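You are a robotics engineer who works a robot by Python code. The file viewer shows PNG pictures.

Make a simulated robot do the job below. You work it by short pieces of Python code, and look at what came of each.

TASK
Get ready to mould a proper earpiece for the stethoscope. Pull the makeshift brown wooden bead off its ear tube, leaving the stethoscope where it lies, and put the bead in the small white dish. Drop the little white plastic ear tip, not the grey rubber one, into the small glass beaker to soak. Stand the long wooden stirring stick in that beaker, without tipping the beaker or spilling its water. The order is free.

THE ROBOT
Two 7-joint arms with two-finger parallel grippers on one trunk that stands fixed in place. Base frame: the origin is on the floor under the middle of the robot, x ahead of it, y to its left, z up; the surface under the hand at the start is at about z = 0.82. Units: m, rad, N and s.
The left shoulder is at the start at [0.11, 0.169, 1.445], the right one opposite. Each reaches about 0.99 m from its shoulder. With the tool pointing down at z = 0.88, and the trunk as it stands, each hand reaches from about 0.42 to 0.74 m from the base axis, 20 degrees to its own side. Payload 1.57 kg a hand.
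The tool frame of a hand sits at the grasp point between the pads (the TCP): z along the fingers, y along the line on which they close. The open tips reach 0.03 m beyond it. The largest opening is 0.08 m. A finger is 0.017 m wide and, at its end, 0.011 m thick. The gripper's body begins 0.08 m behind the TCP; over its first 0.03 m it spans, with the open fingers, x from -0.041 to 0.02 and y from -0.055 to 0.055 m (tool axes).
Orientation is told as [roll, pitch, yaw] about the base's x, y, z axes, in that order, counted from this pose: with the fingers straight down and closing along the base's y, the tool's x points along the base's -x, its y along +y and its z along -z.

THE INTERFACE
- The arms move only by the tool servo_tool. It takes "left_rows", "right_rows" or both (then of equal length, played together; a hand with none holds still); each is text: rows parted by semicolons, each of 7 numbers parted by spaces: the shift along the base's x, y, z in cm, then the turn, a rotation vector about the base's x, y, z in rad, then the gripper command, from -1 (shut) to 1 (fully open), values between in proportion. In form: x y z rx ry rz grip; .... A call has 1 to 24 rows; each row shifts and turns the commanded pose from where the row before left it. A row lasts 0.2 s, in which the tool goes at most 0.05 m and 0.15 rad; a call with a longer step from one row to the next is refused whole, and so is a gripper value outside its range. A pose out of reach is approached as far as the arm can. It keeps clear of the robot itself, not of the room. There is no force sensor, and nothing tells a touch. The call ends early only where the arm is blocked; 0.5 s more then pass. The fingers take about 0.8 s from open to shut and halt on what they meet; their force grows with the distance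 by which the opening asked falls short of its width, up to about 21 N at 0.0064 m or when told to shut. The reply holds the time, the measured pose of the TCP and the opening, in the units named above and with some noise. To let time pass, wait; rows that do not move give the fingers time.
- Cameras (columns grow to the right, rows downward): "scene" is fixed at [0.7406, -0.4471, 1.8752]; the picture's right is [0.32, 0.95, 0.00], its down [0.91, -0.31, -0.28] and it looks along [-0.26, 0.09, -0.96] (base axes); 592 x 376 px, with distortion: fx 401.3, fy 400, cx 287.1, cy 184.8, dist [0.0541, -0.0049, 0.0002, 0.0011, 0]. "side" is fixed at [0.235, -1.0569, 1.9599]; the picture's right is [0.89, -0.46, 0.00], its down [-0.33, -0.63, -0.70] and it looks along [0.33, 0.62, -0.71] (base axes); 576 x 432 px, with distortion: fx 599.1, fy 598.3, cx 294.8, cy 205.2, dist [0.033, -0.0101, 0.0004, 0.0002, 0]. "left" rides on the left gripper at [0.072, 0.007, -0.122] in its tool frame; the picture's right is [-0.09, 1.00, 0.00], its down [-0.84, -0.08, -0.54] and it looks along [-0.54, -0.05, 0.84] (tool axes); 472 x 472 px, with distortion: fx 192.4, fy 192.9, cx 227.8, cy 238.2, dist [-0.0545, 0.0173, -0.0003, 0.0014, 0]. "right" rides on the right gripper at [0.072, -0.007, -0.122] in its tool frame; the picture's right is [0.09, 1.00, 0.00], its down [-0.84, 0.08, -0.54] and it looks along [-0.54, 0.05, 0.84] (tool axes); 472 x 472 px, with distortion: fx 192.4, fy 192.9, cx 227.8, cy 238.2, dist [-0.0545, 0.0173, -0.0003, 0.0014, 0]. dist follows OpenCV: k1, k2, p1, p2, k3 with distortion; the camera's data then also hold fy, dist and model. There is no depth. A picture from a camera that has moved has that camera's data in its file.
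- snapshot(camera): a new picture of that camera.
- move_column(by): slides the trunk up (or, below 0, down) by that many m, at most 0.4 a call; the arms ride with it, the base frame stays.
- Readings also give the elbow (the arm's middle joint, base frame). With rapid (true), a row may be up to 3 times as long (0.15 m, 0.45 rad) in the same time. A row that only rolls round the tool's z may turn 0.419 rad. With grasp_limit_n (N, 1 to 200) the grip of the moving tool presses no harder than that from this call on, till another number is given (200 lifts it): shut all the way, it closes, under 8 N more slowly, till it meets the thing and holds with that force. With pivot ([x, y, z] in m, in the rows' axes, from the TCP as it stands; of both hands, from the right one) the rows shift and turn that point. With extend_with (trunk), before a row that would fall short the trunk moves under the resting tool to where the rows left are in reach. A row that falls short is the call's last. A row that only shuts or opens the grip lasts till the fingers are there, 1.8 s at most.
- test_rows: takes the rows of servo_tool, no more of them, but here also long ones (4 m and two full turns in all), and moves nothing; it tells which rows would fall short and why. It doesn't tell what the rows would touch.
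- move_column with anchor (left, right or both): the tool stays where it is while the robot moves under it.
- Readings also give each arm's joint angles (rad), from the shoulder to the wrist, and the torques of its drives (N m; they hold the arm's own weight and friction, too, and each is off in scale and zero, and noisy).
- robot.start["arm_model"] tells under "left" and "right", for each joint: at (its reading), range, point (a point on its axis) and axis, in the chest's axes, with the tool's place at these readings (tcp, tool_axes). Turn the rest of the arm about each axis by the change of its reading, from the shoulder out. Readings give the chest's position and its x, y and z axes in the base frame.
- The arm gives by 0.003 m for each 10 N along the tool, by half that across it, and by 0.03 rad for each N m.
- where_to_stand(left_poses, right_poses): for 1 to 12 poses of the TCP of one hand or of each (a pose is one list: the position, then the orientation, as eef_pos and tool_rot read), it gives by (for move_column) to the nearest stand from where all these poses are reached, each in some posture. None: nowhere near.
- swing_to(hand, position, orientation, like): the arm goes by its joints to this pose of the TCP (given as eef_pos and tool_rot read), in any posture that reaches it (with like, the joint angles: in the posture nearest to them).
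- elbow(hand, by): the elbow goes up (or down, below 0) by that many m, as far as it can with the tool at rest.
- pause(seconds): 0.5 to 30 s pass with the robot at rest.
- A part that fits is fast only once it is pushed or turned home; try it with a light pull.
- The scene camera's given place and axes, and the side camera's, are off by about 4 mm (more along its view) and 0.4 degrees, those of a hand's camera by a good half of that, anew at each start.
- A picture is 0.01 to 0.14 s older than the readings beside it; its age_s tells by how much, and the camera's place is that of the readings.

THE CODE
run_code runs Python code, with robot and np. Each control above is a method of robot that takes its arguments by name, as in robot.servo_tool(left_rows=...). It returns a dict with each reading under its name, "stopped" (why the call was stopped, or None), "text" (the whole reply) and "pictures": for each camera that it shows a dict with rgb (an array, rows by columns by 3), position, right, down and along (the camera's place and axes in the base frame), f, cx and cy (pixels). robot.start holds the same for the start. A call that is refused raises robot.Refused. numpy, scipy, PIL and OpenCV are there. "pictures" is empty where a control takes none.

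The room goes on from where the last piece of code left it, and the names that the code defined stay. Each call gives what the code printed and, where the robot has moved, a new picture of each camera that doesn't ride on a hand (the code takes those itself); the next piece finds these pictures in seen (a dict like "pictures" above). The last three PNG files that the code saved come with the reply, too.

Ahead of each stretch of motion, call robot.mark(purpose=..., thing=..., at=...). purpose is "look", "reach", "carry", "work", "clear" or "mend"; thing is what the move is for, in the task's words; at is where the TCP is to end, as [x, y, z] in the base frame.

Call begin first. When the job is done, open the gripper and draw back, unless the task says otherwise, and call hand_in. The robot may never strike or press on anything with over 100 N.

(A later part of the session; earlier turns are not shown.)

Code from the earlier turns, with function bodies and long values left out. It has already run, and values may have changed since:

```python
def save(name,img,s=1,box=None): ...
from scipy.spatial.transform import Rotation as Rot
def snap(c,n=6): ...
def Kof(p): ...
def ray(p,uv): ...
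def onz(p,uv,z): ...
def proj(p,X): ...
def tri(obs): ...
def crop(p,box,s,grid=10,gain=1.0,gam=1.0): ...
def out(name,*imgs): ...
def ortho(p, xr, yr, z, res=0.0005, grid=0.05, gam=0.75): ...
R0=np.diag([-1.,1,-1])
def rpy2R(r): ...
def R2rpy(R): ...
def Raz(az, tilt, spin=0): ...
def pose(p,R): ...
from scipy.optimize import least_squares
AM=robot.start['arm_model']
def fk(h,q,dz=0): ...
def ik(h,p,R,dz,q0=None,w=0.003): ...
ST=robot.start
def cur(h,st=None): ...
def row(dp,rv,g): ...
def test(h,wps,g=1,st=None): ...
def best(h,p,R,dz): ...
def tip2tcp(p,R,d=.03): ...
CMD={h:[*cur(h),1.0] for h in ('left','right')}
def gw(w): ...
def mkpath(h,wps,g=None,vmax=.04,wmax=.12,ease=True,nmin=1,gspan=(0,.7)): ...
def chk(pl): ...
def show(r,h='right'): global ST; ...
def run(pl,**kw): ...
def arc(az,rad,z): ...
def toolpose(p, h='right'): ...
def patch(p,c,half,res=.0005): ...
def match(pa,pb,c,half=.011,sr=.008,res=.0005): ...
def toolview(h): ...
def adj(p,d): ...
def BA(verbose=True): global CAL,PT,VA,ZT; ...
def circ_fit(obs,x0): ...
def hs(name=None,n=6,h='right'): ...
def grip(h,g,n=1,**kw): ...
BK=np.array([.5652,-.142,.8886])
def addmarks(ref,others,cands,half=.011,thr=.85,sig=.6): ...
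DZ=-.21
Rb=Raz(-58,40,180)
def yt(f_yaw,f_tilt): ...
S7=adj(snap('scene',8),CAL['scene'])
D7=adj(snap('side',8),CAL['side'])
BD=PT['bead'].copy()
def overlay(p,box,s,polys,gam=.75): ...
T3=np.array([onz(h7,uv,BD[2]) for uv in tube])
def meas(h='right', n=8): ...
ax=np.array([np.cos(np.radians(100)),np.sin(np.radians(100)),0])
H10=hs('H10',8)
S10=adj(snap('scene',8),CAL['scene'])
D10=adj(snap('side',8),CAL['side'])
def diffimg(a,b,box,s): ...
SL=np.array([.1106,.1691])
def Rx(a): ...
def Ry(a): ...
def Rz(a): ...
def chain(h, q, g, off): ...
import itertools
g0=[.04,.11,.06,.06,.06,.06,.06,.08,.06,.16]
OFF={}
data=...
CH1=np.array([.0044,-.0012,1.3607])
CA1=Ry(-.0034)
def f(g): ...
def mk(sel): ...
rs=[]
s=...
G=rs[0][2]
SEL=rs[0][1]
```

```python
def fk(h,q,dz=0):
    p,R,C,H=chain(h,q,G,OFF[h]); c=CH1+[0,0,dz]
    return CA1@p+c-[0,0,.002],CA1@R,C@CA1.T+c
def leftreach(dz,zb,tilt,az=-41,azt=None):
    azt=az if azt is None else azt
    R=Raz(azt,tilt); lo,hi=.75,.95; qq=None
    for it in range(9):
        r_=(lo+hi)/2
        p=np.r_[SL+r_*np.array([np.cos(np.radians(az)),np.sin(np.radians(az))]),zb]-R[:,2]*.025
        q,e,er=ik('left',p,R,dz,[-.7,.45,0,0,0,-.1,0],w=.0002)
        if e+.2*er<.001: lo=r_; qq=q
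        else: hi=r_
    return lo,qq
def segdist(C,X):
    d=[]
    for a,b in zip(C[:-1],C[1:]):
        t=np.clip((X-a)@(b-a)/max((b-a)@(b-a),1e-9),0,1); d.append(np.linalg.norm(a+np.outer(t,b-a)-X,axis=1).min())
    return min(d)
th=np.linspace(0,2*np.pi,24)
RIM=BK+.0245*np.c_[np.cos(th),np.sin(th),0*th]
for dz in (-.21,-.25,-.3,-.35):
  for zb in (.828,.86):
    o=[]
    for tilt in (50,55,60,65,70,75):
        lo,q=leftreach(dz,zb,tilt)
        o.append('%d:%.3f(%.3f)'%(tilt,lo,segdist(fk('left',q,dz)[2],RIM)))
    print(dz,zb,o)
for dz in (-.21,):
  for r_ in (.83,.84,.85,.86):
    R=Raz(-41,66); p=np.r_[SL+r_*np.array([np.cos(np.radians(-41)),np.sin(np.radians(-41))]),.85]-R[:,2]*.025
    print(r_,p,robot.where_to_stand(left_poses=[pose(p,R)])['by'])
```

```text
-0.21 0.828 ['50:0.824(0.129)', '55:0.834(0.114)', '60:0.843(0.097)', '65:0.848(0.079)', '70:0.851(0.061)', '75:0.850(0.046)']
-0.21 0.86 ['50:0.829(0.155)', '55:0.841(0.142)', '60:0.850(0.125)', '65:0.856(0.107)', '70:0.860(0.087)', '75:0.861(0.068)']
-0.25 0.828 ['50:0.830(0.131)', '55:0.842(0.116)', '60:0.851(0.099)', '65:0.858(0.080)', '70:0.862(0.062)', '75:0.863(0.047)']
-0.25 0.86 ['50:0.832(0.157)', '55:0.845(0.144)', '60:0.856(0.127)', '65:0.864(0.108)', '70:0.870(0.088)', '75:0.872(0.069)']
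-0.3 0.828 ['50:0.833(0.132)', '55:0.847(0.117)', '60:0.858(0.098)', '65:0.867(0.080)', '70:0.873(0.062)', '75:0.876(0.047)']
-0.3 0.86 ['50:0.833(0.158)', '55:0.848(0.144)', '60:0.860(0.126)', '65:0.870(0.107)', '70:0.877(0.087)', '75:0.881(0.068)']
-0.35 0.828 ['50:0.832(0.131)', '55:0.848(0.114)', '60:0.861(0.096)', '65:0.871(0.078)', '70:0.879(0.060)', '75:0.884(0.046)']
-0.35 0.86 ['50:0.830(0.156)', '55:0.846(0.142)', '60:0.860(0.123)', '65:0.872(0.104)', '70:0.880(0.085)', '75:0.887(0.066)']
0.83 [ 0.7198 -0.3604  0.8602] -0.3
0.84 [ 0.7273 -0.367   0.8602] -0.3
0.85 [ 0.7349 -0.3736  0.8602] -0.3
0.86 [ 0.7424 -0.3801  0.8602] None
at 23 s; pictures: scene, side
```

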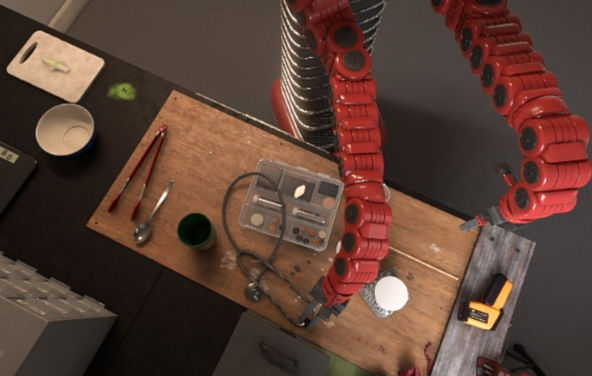

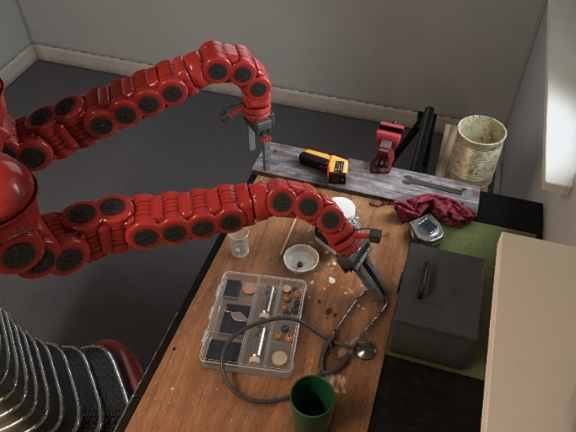

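```python
out('a.png',crop(D10,(195,265,345,432),6,gam=.7),crop(S10,(165,150,290,270),5,gam=.7))
out('b.png',crop(H10,(200,150,472,400),4,gam=.7))
out('c.png',crop(VA['H6'],(200,190,472,380),4,gam=.8))
```

```text
at 23 s; pictures: a.png, b.png, c.png
```

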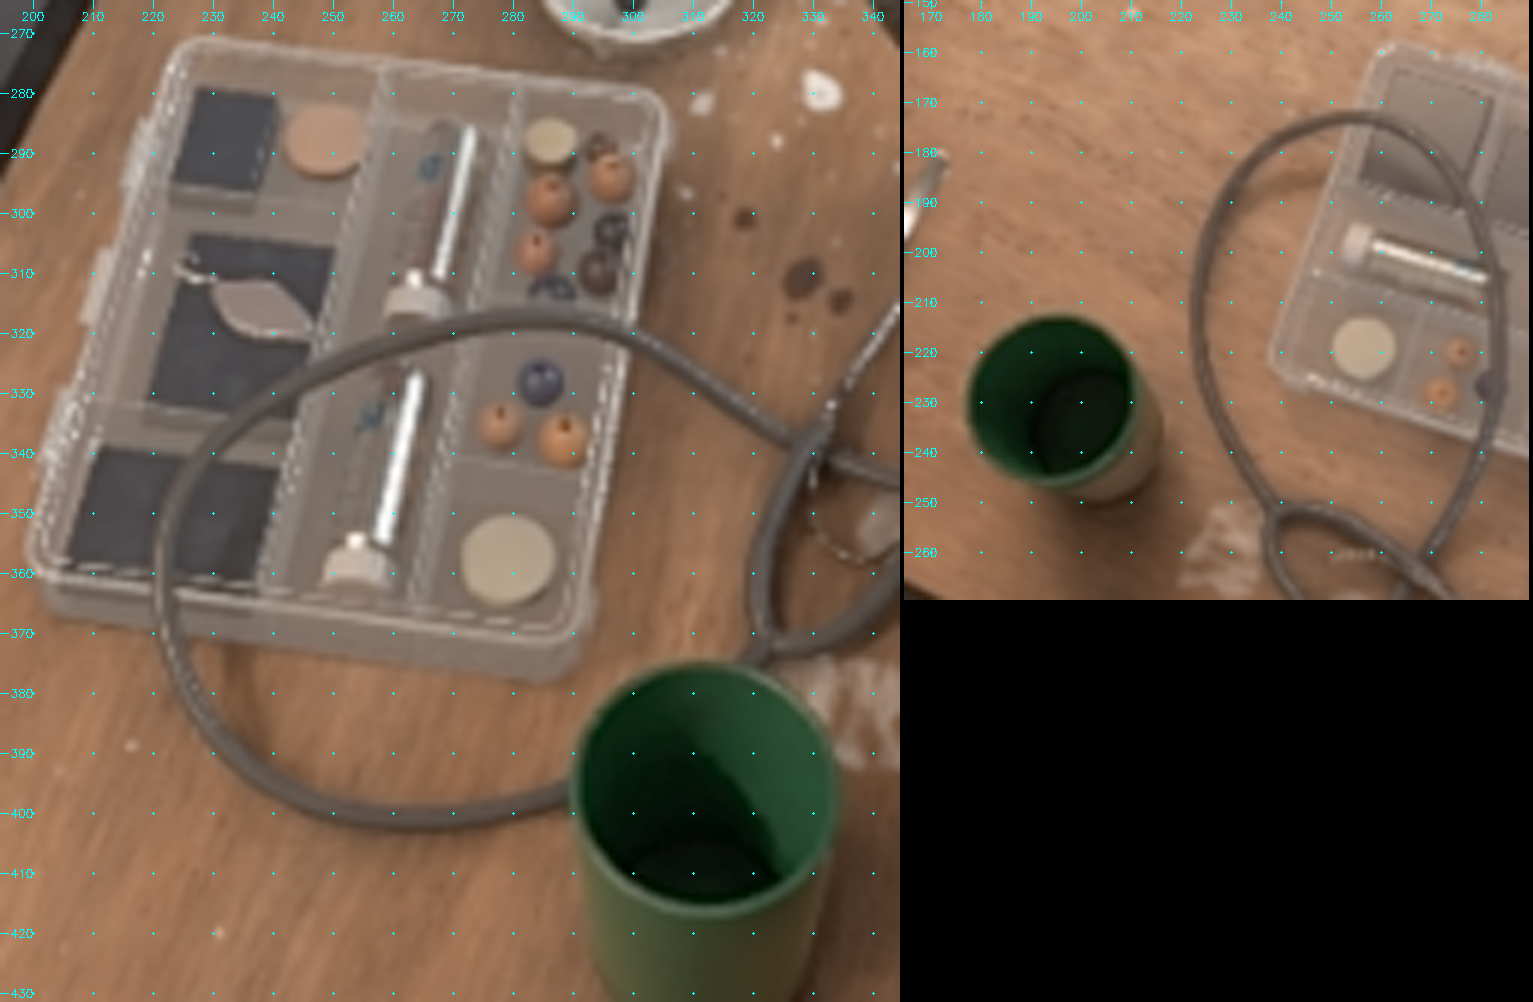

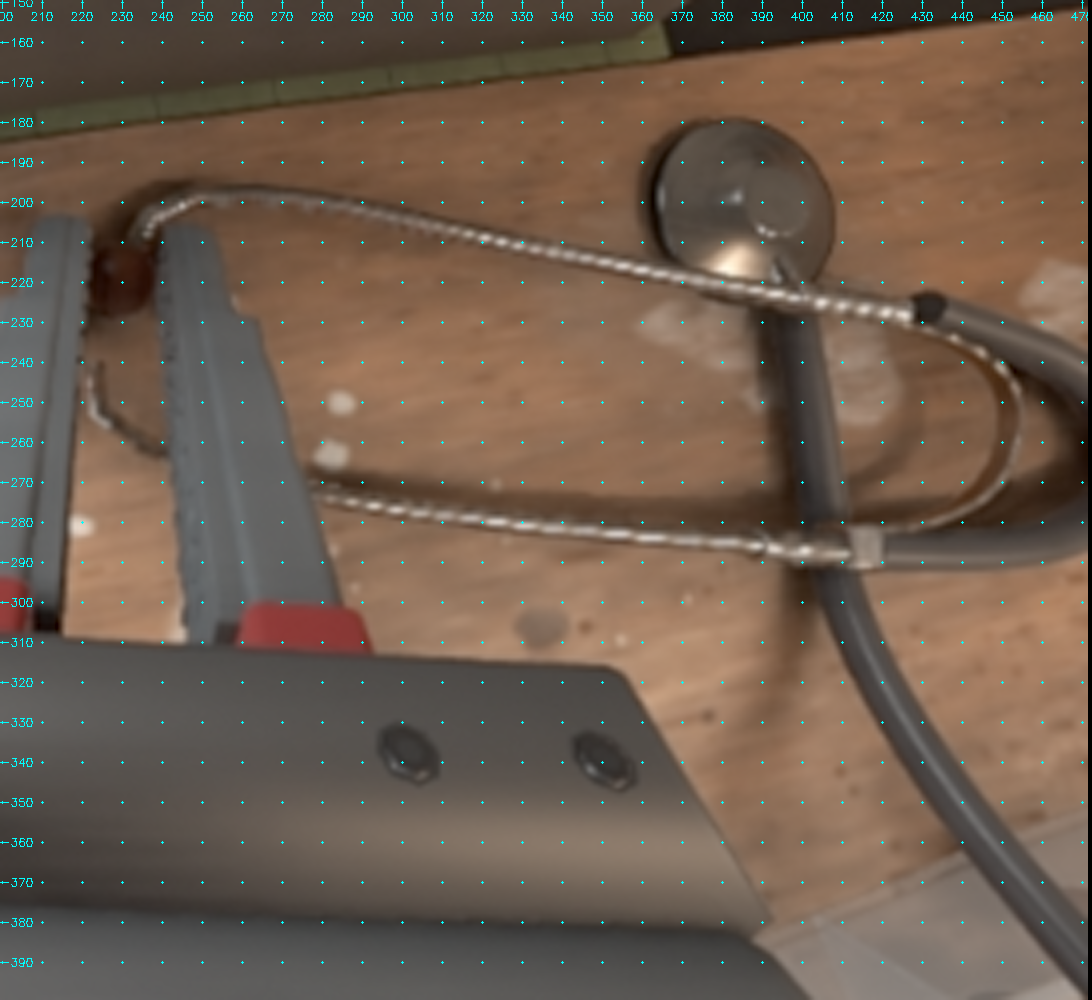

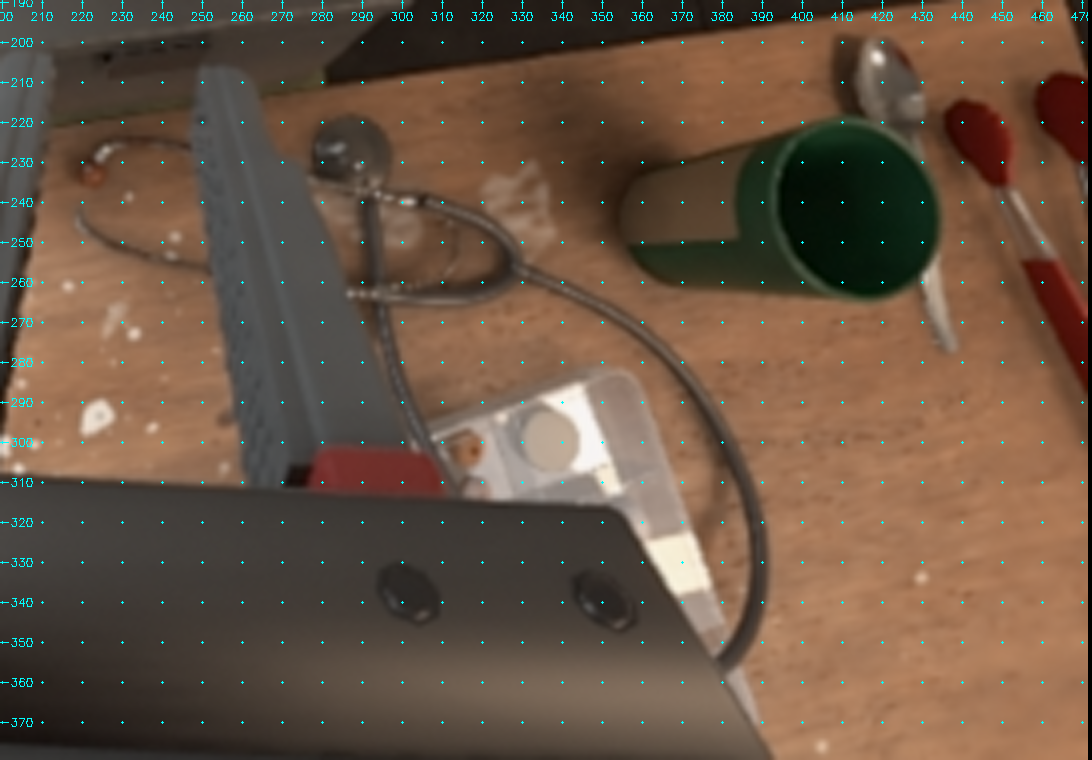

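```python
h7=VA['H7']
for nm,c in {'chest':(.690,-.523,.825),'collarR':(.652,-.522,.836),'collarL':(.636,-.469,.838),'Y':(.578,-.529,.825),'tube mid':(.58,-.41,.85),'loop':(.40,-.44,.85),'loop2':(.44,-.52,.83),'boxcorner':(.64,-.325,.85)}.items():
    o=[]
    for a,b in ((h7,H10),(D7,D10),(S7,S10)):
        try:
            uv,sc=match(a,b,np.array(c),.024 if nm=='chest' else .012,.01)
            o.append(None if uv is None else (((onz(b,uv,c[2])-c)[:2]*1000).round(1),round(sc,2)))
        except Exception as ex: o.append('x')
    print(nm,o)
print('cup rim',circ_fit({'S':[(177.5,230),(195,213),(211,229),(194,246.5)],'D':[(290,395),(312,375),(334,395),(312,416.5)],'H6':[(393.5,240),(411,219.5),(434,243),(417,263.5)]},[.52,-.6,.93,.04]))
print('tbox top',tri([(VA['D'],(303,282)),(VA['H1'],(203,105))]),tri([(VA['D'],(289,369)),(VA['S'],(240,224)),(VA['H6'],(349,283))]))
print('collarR',tri([(H10,(432,226.5)),(D10,(351,350))]),'collarL',tri([(H10,(416,286)),(D10,(331.5,335))]))
out('a.png',diffimg(VA['D'],D10,(300,280,400,385),9))
out('b.png',ortho(h7,(.6,.84),(-.56,-.36),.83,.0004,.02),ortho(H10,(.6,.84),(-.56,-.36),.83,.0004,.02))
```

```text
chest [(array([-1.3, -0. ]), 0.69), (array([ 0.2, -0.1]), 0.95), (array([ 0.6, -0.2]), 0.9)]
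collarR [(array([1. , 0.8]), 0.93), (array([ 1.3, -0.3]), 0.74), (array([ 0.2, -1.6]), 0.8)]
collarL [(array([0.2, 1.5]), 0.87), (array([ 0.7, -0.4]), 0.79), (array([ 0.7, -0.5]), 0.9)]
Y [None, (array([ 2.9, -1.6]), 0.79), (array([ 3.9, -2. ]), 0.93)]
tube mid [None, (array([ 0.3, -0.4]), 0.98), (array([-0.1, -0.5]), 0.99)]
loop [None, (array([ 2.3, -2.1]), 0.83), (array([ 1.6, -0.9]), 0.95)]
loop2 [None, (array([-0.4, -1.3]), 0.94), (array([-0.9, -1.4]), 0.96)]
boxcorner [None, (array([0.9, 0.1]), 0.91), (array([ 1. , -0.2]), 0.96)]
cup rim (array([ 0.5103, -0.6084,  0.9261,  0.0401]), np.float64(0.0016757608440830657))
tbox top (array([ 0.6475, -0.3211,  0.8472]), [0.0003, 0.0003]) (array([ 0.5175, -0.5027,  0.8439]), [0.0016, 0.0022, 0.0015])
collarR (array([ 0.6533, -0.5205,  0.8411]), [0.0012, 0.0012]) collarL (array([ 0.6372, -0.4686,  0.8378]), [0.0004, 0.0004])
at 23 s; pictures: a.png, b.png
```

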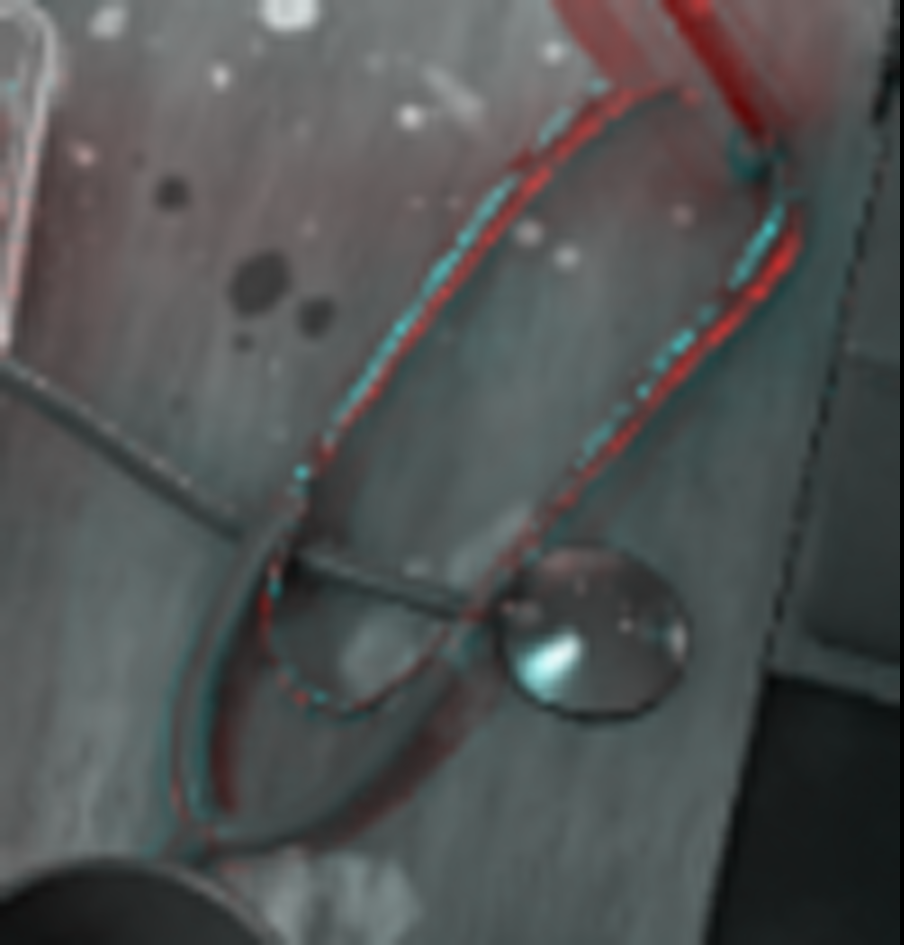

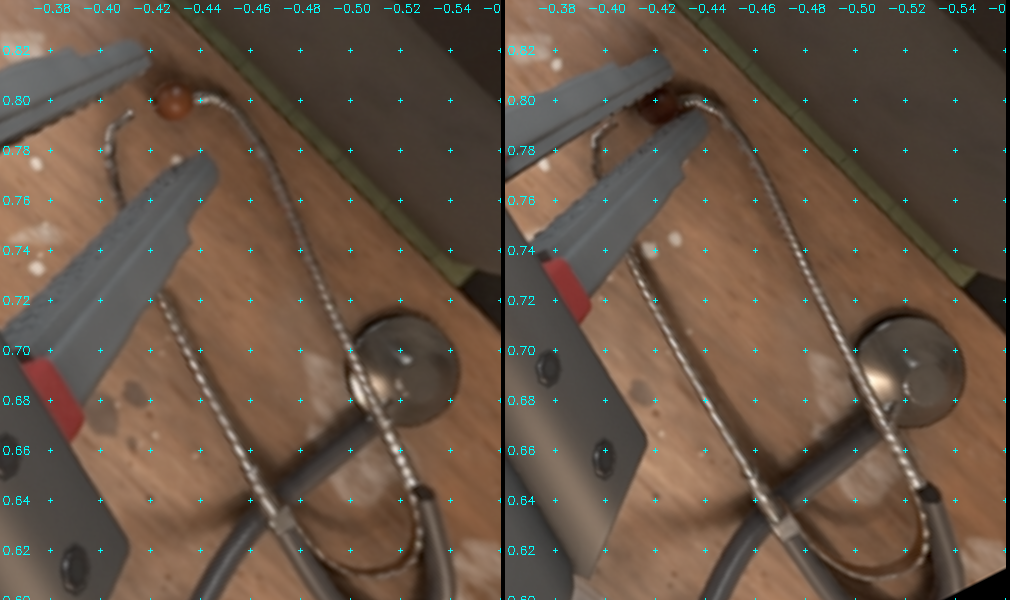

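```python
print('Y',tri([(VA['H6'],(328.5,255.5)),(VA['S'],(238.5,250.5)),(VA['D'],(321,373))]))
# bead tube: heights from H10 ray and the side view's curve
def curve_tri(pa,uva,pb,curve,zr=(.82,.85)):
    cv=np.array(curve,float); bestd=None
    for z in np.arange(zr[0],zr[1],.0002):
        X=onz(pa,uva,z); u=proj(pb,X)
        d=segdist(np.c_[cv,np.zeros(len(cv))],np.array([[u[0],u[1],0]]))
        if bestd is None or d<bestd[0]: bestd=(d,X)
    return bestd[1]
dc=[(386.3,302),(385,305),(381.8,310),(378.3,314.3),(375.3,317.8),(371,323),(365,329.5)]
TB=np.array([curve_tri(H10,uv,D10,dc) for uv in [(258,198.3),(270,198.8),(282,200.3),(295,203.3),(310,207),(325,210.3)]])
print(TB)
BDc=onz(H10,(229.6,219.8),.8265); print('bead now',BDc)
CUP=np.array([.5103,-.6084,.926])+.041*np.c_[np.cos(th),np.sin(th),0*th]
```

```text
Y (array([ 0.5779, -0.5305,  0.8235]), [0.0012, 0.0005, 0.0009])
[[ 0.7888 -0.452   0.8276]
 [ 0.7801 -0.4574  0.8292]
 [ 0.7709 -0.4625  0.8298]
 [ 0.7601 -0.4673  0.83  ]
 [ 0.7474 -0.4728  0.83  ]
 [ 0.7349 -0.4784  0.8306]]
bead now [ 0.7976 -0.4218  0.8265]
at 23 s; pictures: none, as the robot has not moved
```

```python
YP=np.array([.579,-.532,.8235])
def swing(yaw,pitch,roll=0):
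    a=(BDc-YP); a[2]=0; a/=np.linalg.norm(a)
    return Rz(np.radians(yaw))@Rot.from_rotvec(np.cross(a,[0,0,1])*np.radians(pitch)).as_matrix()@Rot.from_rotvec(a*np.radians(roll)).as_matrix()
def mv(M,X): return YP+(np.array(X)-YP)@M.T
for yaw,pitch in ((8,7),(9,7),(10,7),(11,7),(12,7)):
    b=mv(swing(yaw,pitch),BDc); print(yaw,pitch,b,'dist L',np.linalg.norm(b[:2]-SL).round(4),'from start',np.linalg.norm(b-BD).round(4))
M=swing(10,7)
TG=np.array([.7695,-.4631,.8298]); td=np.array([np.cos(np.radians(25.5)),np.sin(np.radians(25.5)),0])
def rgrasp(tilt,psi,spin=0,h=.007):
    R=Rot.from_rotvec(td*np.radians(-psi)).as_matrix()@Raz(25.5,tilt,spin)
    t=np.radians(tilt); sg=1 if spin==0 else -1
    # lower corner at tool x=sg*.0085 ; middle of the contact line
    a=h/2/np.cos(t); b=h/2/np.sin(t)
    return TG-R@np.array([sg*(.0085-b),0,.03-a]),R
for dz in (-.25,-.3):
 for psi in (0,8,15):
  for tilt in (35,40,45,50):
    p,R=rgrasp(tilt,psi); o=[]
    for pp,RR in ((p,R),(mv(M,p),M@R)):
        q,e,er=ik('right',pp,RR,dz,[.5,.5,0,0,.8,-.4,-1.],w=.0005)
        C=fk('right',q,dz)[2]; o.append('err %.3f cup %.3f q %s'%(e+.2*er,segdist(C,CUP),q.round(2)))
    print(dz,psi,tilt,R[:,2].round(2),' | '.join(o))
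```

```text
8 7 [ 0.7783 -0.3937  0.8563] dist L 0.8733 from start 0.0517
9 7 [ 0.7759 -0.3902  0.8563] dist L 0.8692 from start 0.0552
10 7 [ 0.7734 -0.3868  0.8563] dist L 0.8651 from start 0.0588
11 7 [ 0.7708 -0.3835  0.8563] dist L 0.8609 from start 0.0625
12 7 [ 0.7682 -0.3801  0.8563] dist L 0.8568 from start 0.0662
-0.25 0 35 [ 0.52  0.25 -0.82] err 0.009 cup 0.156 q [ 0.61  0.56  0.02 -0.01  0.54 -0.45 -1.13] | err 0.000 cup 0.148 q [ 0.75  0.53 -0.04  0.05  0.7  -0.52 -1.22]
-0.25 0 40 [ 0.58  0.28 -0.77] err 0.001 cup 0.139 q [ 0.63  0.55  0.03 -0.01  0.63 -0.44 -1.2 ] | err 0.000 cup 0.128 q [ 0.76  0.49 -0.03  0.08  0.78 -0.52 -1.22]
-0.25 0 45 [ 0.64  0.3  -0.71] err 0.000 cup 0.117 q [ 0.66  0.49  0.03  0.07  0.72 -0.48 -1.15] | err 0.000 cup 0.106 q [ 0.77  0.47 -0.01  0.1   0.87 -0.52 -1.25]
-0.25 0 50 [ 0.69  0.33 -0.64] err 0.000 cup 0.095 q [ 0.68  0.46  0.04  0.1   0.81 -0.48 -1.16] | err 0.000 cup 0.084 q [ 0.79  0.46 -0.01  0.11  0.97 -0.52 -1.29]
-0.25 8 35 [ 0.57  0.14 -0.81] err 0.000 cup 0.162 q [ 0.45  0.47  0.12  0.14  0.52 -0.52 -1.07] | err 0.000 cup 0.149 q [ 0.58  0.43  0.08  0.2   0.72 -0.57 -1.13]
-0.25 8 40 [ 0.63  0.18 -0.76] err 0.000 cup 0.141 q [ 0.49  0.44  0.12  0.16  0.63 -0.51 -1.08] | err 0.000 cup 0.128 q [ 0.63  0.42  0.06  0.2   0.81 -0.55 -1.15]
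-0.25 8 45 [ 0.68  0.22 -0.7 ] err 0.000 cup 0.120 q [ 0.54  0.42  0.11  0.18  0.72 -0.5  -1.09] | err 0.000 cup 0.106 q [ 0.68  0.41  0.05  0.2   0.89 -0.54 -1.19]
-0.25 8 50 [ 0.73  0.25 -0.64] err 0.000 cup 0.098 q [ 0.6   0.4   0.09  0.19  0.81 -0.49 -1.13] | err 0.000 cup 0.084 q [ 0.73  0.4   0.03  0.2   0.96 -0.52 -1.24]
-0.25 15 35 [ 0.61  0.06 -0.79] err 0.000 cup 0.165 q [ 0.34  0.42  0.19  0.21  0.55 -0.53 -1.05] | err 0.000 cup 0.151 q [ 0.49  0.39  0.14  0.26  0.76 -0.56 -1.11]
-0.25 15 40 [ 0.67  0.1  -0.74] err 0.000 cup 0.145 q [ 0.41  0.4   0.17  0.22  0.64 -0.51 -1.06] | err 0.000 cup 0.130 q [ 0.55  0.38  0.12  0.26  0.84 -0.55 -1.14]
-0.25 15 45 [ 0.72  0.14 -0.68] err 0.000 cup 0.124 q [ 0.48  0.38  0.15  0.23  0.73 -0.5  -1.09] | err 0.000 cup 0.108 q [ 0.62  0.37  0.09  0.26  0.91 -0.53 -1.19]
-0.25 15 50 [ 0.76  0.18 -0.62] err 0.000 cup 0.102 q [ 0.55  0.37  0.12  0.24  0.8  -0.48 -1.13] | err 0.000 cup 0.087 q [ 0.68  0.36  0.06  0.25  0.97 -0.51 -1.25]
-0.3 0 35 [ 0.52  0.25 -0.82] err 0.010 cup 0.155 q [ 0.61  0.59  0.02 -0.01  0.53 -0.47 -1.09] | err 0.000 cup 0.148 q [ 0.74  0.57 -0.03  0.03  0.71 -0.53 -1.19]
-0.3 0 40 [ 0.58  0.28 -0.77] err 0.001 cup 0.139 q [ 0.63  0.58  0.03 -0.01  0.62 -0.47 -1.14] | err 0.000 cup 0.127 q [ 0.78  0.53 -0.04  0.08  0.79 -0.54 -1.16]
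-0.3 0 45 [ 0.64  0.3  -0.71] err 0.000 cup 0.116 q [ 0.67  0.52  0.02  0.08  0.71 -0.5  -1.07] | err 0.000 cup 0.105 q [ 0.79  0.5  -0.03  0.11  0.88 -0.54 -1.17]
-0.3 0 50 [ 0.69  0.33 -0.64] err 0.000 cup 0.093 q [ 0.68  0.48  0.04  0.12  0.8  -0.51 -1.07] | err 0.000 cup 0.083 q [ 0.8   0.48 -0.02  0.12  0.96 -0.54 -1.19]
-0.3 8 35 [ 0.57  0.14 -0.81] err 0.000 cup 0.162 q [ 0.51  0.5   0.08  0.14  0.49 -0.54 -1.01] | err 0.000 cup 0.149 q [ 0.63  0.47  0.04  0.2   0.7  -0.59 -1.07]
-0.3 8 40 [ 0.63  0.18 -0.76] err 0.000 cup 0.141 q [ 0.51  0.47  0.1   0.17  0.6  -0.54 -1.02] | err 0.000 cup 0.127 q [ 0.66  0.45  0.04  0.2   0.79 -0.58 -1.09]
-0.3 8 45 [ 0.68  0.22 -0.7 ] err 0.000 cup 0.119 q [ 0.55  0.45  0.1   0.19  0.71 -0.53 -1.03] | err 0.000 cup 0.105 q [ 0.7   0.43  0.03  0.21  0.88 -0.56 -1.12]
-0.3 8 50 [ 0.73  0.25 -0.64] err 0.000 cup 0.096 q [ 0.6   0.43  0.09  0.2   0.8  -0.52 -1.05] | err 0.000 cup 0.083 q [ 0.74  0.42  0.02  0.21  0.96 -0.55 -1.16]
-0.3 15 35 [ 0.61  0.06 -0.79] err 0.000 cup 0.165 q [ 0.36  0.45  0.18  0.21  0.52 -0.56 -1.02] | err 0.000 cup 0.150 q [ 0.51  0.42  0.13  0.26  0.74 -0.59 -1.06]
-0.3 15 40 [ 0.67  0.1  -0.74] err 0.000 cup 0.144 q [ 0.42  0.43  0.17  0.23  0.63 -0.55 -1.02] | err 0.000 cup 0.129 q [ 0.57  0.41  0.11  0.26  0.83 -0.58 -1.08]
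-0.3 15 45 [ 0.72  0.14 -0.68] err 0.000 cup 0.123 q [ 0.48  0.41  0.15  0.24  0.72 -0.53 -1.03] | err 0.000 cup 0.107 q [ 0.63  0.39  0.09  0.26  0.9  -0.56 -1.11]
-0.3 15 50 [ 0.76  0.18 -0.62] err 0.000 cup 0.101 q [ 0.54  0.39  0.12  0.25  0.8  -0.52 -1.06] | err 0.000 cup 0.085 q [ 0.69  0.38  0.06  0.26  0.97 -0.54 -1.16]
at 23 s; pictures: none, as the robot has not moved
```

```python
piv=np.array([.645,-.495,0]); ang=np.arctan2(*(BDc-piv)[1::-1])-np.arctan2(*(BD-piv)[1::-1]); print('turned',np.degrees(ang))
def now(X): 
    X=np.atleast_2d(np.array(X,float)); Y=(X-piv)@Rz(ang).T+piv
    return Y+(BDc-((BD-piv)@Rz(ang).T+piv))
def dens(P_,n=8): return np.vstack([np.linspace(a,b,n,endpoint=False) for a,b in zip(P_[:-1],P_[1:])]+[P_[-1:]])
OT=dens(now([(.7945,-.412,.8305),(.7887,-.4046,.8282),(.781,-.4033,.828),(.774,-.404,.828),(.76,-.408,.829),(.74,-.417,.83),(.70,-.436,.833)]))
BT=dens(np.vstack([now(T3[:5]),TB]))
AX=Rz(ang)@ax
def boxd(X,lo,hi): return np.linalg.norm(np.maximum(0,np.maximum(lo-X,X-hi)),axis=1)
def fingerd(p,R,w,X):
    Y=(X-p)@R; o=[]
    for s in (1,-1):
        Z=Y*[1,s,1]
        o.append(min(boxd(Z,np.array([-.0085,w/2,.005]),np.array([.0085,w/2+.012,.03])).min(),boxd(Z,np.array([-.0085,w/2,-.08]),np.array([.0085,w/2+.017,.008])).min()))
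    return np.round(np.array(o)*1000,1)
DZ2=-.31
for yaw,pitch,roll in ((10.5,5.5,0),(10.5,5.5,-8)):
  M=swing(yaw,pitch,roll); b=mv(M,BDc); print('bead',b,np.linalg.norm(b[:2]-SL),'axis',M@AX)
  for azt in (-42,-47):
    for spin in (170,180,190):
        R=Raz(azt,64,spin); ct=np.array([-.0035,0,.0255]); p=b-R@ct
        o=[]
        for q0 in ([-.7,.55,0,0,.3,-.15,2.7],[-.7,.55,0,0,-.3,-.15,-2.7]):
            q,e,er=ik('left',p,R,DZ2,q0,w=.0003); o.append('%.4f %s'%(e+.2*er,q.round(2)))
        print(azt,spin,'y',R[:,1].round(2),'open',fingerd(p,R,.026,mv(M,OT)),fingerd(p,R,.026,mv(M,BT)),'shut',fingerd(p,R,.0155,mv(M,OT)),fingerd(p,R,.0155,mv(M,BT)),'pulled',fingerd(p+M@AX*.01,R,.0155,mv(M,OT)),o)
```

```text
turned 2.8618267305490477
bead [ 0.7727 -0.3847  0.8499] 0.863168980523412 axis [-0.3974  0.9173  0.023 ]
-42 170 y [-0.6  -0.78  0.16] open [13.9  6.6] [ 8.5 17.8] shut [11.9  1.4] [ 4.1 12.6] pulled [7.  5.8] ['0.0000 [-0.86  0.56  0.13 -0.04  0.26 -0.13  3.  ]', '0.0000 [-0.52  0.53 -0.11  0.   -0.01 -0.16 -2.95]']
-42 180 y [-0.67 -0.74  0.  ] open [11.5  7.5] [ 9.1 17.3] shut [10.4  2.3] [ 4.5 12.1] pulled [5.4 6.4] ['0.0000 [-0.85  0.53  0.12 -0.    0.22 -0.16  2.89]', '0.0040 [-0.45  0.56 -0.17 -0.05 -0.09 -0.12 -3.  ]']
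-42 190 y [-0.72 -0.68 -0.16] open [8.8 8.3] [ 9.8 16.7] shut [8.8 3. ] [ 5.  11.5] pulled [3.9 6.5] ['0.0000 [-0.82  0.52  0.09  0.02  0.19 -0.18  2.77]', '0.0108 [-0.42  0.58 -0.2  -0.08 -0.22 -0.09 -3.  ]']
-47 170 y [-0.67 -0.73  0.16] open [13.   8.4] [ 9.4 17.2] shut [10.9  3.2] [ 4.8 12. ] pulled [6.1 7.2] ['0.0000 [-0.72  0.54  0.05 -0.01  0.39 -0.17  2.88]', '0.0134 [-0.36  0.55 -0.2  -0.02  0.05 -0.14 -3.  ]']
-47 180 y [-0.73 -0.68  0.  ] open [10.6  9.1] [10.  16.7] shut [9.3 3.8] [ 5.3 11.5] pulled [4.5 7.2] ['0.0000 [-0.67  0.53  0.02  0.    0.35 -0.17  2.75]', '0.0214 [-0.32  0.57 -0.25 -0.06 -0.08 -0.11 -3.  ]']
-47 190 y [-0.77 -0.62 -0.16] open [7.4 9.9] [10.6 16. ] shut [7.7 4.6] [ 5.8 10.9] pulled [3.  7.2] ['0.0000 [-0.63  0.53 -0.01  0.01  0.32 -0.17  2.62]', '0.0273 [-0.32  0.59 -0.26 -0.1  -0.21 -0.07 -3.  ]']
bead [ 0.7725 -0.3843  0.8499] 0.8627625248185403 axis [-0.3814  0.9177 -0.1115]
-42 170 y [-0.6  -0.78  0.16] open [18.2  6.2] [ 7.7 18. ] shut [14.6  1. ] [ 3.5 12.8] pulled [9.5 5.4] ['0.0000 [-0.88  0.55  0.14 -0.04  0.26 -0.14  3.  ]', '0.0000 [-0.51  0.53 -0.12  0.   -0.02 -0.16 -2.94]']
-42 180 y [-0.67 -0.74  0.  ] open [15.8  7.3] [ 8.5 17.3] shut [13.6  2.4] [ 4.1 12.1] pulled [8.1 6.2] ['0.0000 [-0.86  0.53  0.12 -0.    0.23 -0.16  2.88]', '0.0036 [-0.45  0.56 -0.17 -0.05 -0.09 -0.12 -3.  ]']
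-42 190 y [-0.72 -0.68 -0.16] open [13.3  8.7] [ 9.4 16.5] shut [12.6  4. ] [ 4.8 11.3] pulled [6.5 6.5] ['0.0000 [-0.82  0.52  0.1   0.02  0.19 -0.18  2.76]', '0.0104 [-0.41  0.58 -0.2  -0.08 -0.22 -0.09 -3.  ]']
-47 170 y [-0.67 -0.73  0.16] open [17.2  7.8] [ 8.8 17.4] shut [13.1  2.6] [ 4.3 12.2] pulled [8.6 6.7] ['0.0000 [-0.73  0.53  0.06 -0.    0.39 -0.17  2.87]', '0.0131 [-0.36  0.55 -0.21 -0.02  0.05 -0.14 -3.  ]']
-47 180 y [-0.73 -0.68  0.  ] open [14.8  9. ] [ 9.6 16.7] shut [12.1  3.9] [ 4.9 11.5] pulled [7. 7.] ['0.0000 [-0.68  0.53  0.03  0.01  0.35 -0.18  2.76]', '0.0211 [-0.31  0.57 -0.25 -0.06 -0.08 -0.11 -3.  ]']
-47 190 y [-0.77 -0.62 -0.16] open [11.9 10.3] [10.5 15.9] shut [10.9  5.3] [ 5.6 10.7] pulled [5.4 7.3] ['0.0000 [-0.63  0.52 -0.01  0.01  0.31 -0.18  2.62]', '0.0271 [-0.32  0.59 -0.26 -0.1  -0.21 -0.07 -3.  ]']
at 23 s; pictures: none, as the robot has not moved
```

```python
c1=tri([(VA['S'],(330,357)),(VA['D'],(410,242)),(VA['L0'],(43,260)),(VA['H6'],(174,207))]); c2=tri([(VA['S'],(243,312)),(VA['D'],(393,318)),(VA['H6'],(302.5,190))]); print(c1,c2)
c1,c2=c1[0],c2[0]; vb=(c1-c2); vb[2]=0; Lb=np.linalg.norm(vb); vb/=Lb; ub=np.array([vb[1],-vb[0],0])
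def boxclear(X):
    Y=np.c_[(X-c2)@ub,(X-c2)@vb,X[:,2]]
    return boxd(Y,np.array([-.004,0,.8]),np.array([.17,Lb,.947])).min()
def boxpts(lo,hi,n=7): return np.array(list(itertools.product(*[np.linspace(a,b,n) for a,b in zip(lo,hi)])))
def handpts(w=.02,hw=.047):
    a=np.linspace(0,2*np.pi,16)
    return np.vstack([boxpts([-.041,-hw,-.115],[.02,hw,-.08]),boxpts([-.0085,-w/2-.012,.005],[.0085,w/2+.012,.03],4),boxpts([-.0085,-w/2-.018,-.08],[.0085,w/2+.018,.005],4),
      boxpts([.05,-.025,-.16],[.092,.025,-.115],4)]+[np.c_[.047*np.cos(a),.047*np.sin(a),0*a+z] for z in (-.13,-.16,-.19,-.22)])
HP=handpts()
for spin in (0,180):
  for tilt,psi in ((39,5),(39,9),(35,9),(44,9)):
    p,R=rgrasp(tilt,psi,spin); o=[]
    for yaw in (-2,0,2,4,6,10.5):
        M=swing(yaw,0); o.append('%.0f:%.3f'%(yaw,boxclear(mv(M,p+HP@R.T))))
    print(spin,tilt,psi,o,'lowest',(p+HP@R.T)[:,2].min().round(4))
```

```text
(array([ 0.8753, -0.4011,  0.9461]), [0.0005, 0.0012, 0.0012, 0.0016]) (array([ 0.7284, -0.5495,  0.9458]), [0.001, 0.0011, 0.0001])
0 39 5 ['-2:0.000', '0:0.003', '2:0.008', '4:0.013', '6:0.019', '10:0.031'] lowest 0.8209
0 39 9 ['-2:0.000', '0:0.004', '2:0.010', '4:0.017', '6:0.024', '10:0.039'] lowest 0.8194
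0 35 9 ['-2:0.000', '0:0.004', '2:0.010', '4:0.017', '6:0.024', '10:0.038'] lowest 0.8194
0 44 9 ['-2:0.000', '0:0.004', '2:0.010', '4:0.017', '6:0.024', '10:0.039'] lowest 0.8194
180 39 5 ['-2:0.000', '0:0.003', '2:0.010', '4:0.017', '6:0.021', '10:0.032'] lowest 0.8209
180 39 9 ['-2:0.000', '0:0.004', '2:0.010', '4:0.017', '6:0.024', '10:0.039'] lowest 0.8194
180 35 9 ['-2:0.000', '0:0.004', '2:0.010', '4:0.017', '6:0.024', '10:0.039'] lowest 0.8194
180 44 9 ['-2:0.000', '0:0.004', '2:0.010', '4:0.017', '6:0.024', '10:0.039'] lowest 0.8194
at 23 s; pictures: none, as the robot has not moved
```

```python
pm,Rm=meas(); CMD['right'][0]=pm.copy()
pv=np.array([.615,-.512,0]); wps=[]
for a in (4,8.3,12.5):
    Mz=Rz(np.radians(a)); wps.append((pv+Mz@(pm-pv)+[0,0,.002],Mz@Rb))
pl=mkpath('right',wps,vmax=.01)
q=np.array(ST['right_joint angles']); q2,e,er=ik('right',wps[-1][0],wps[-1][1],DZ,q); C=fk('right',q2,DZ)[2]; print(q2,e,C[6:].round(3),'rim',segdist(C,RIM))
r=chk(pl)
if 'every row' in r['text']:
    robot.mark(purpose='work',thing='brown wooden bead',at=wps[-1][0].tolist())
    r=run(pl)
    H11=hs('H11',8); pm,Rm=meas(); S11=adj(snap('scene',8),CAL['scene']); D11=adj(snap('side',8),CAL['side'])
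    out('a.png',crop(H11,(200,150,472,400),4,gam=.7))
    out('b.png',crop(D11,(300,260,400,385),8,gam=.75),diffimg(VA['S'],S11,(210,160,340,340),5))
```

```text
[-0.7067  0.4716  0.5705  0.0431 -0.1399 -0.3453 -2.6988] 0.00010775318082037453 [[ 0.312 -0.1    1.047]
 [ 0.366 -0.125  1.045]
 [ 0.421 -0.149  1.047]
 [ 0.475 -0.174  1.051]
 [ 0.579 -0.219  1.063]
 [ 0.627 -0.246  1.051]
 [ 0.666 -0.275  1.021]
 [ 0.764 -0.375  0.854]] rim 0.17315199426130368
5 rows: every row is in reach
t 25.3 stopped None tcp [ 0.7656 -0.375   0.853 ] err [ 1.6 -0.3  1.4] roterr [ 0.002  0.003 -0.   ] w 0.0145
  q [-0.571, 0.382, 0.511, 0.152, 0.047, -0.436, -2.634] tau [0.09, 11.03, 2.97, 3.37, -0.74, 0.46, -0.11] elbow [0.4686, -0.1988, 1.0116] chest [0.0043, -0.001, 1.1512]
at 25 s; pictures: scene, side, a.png, b.png
```

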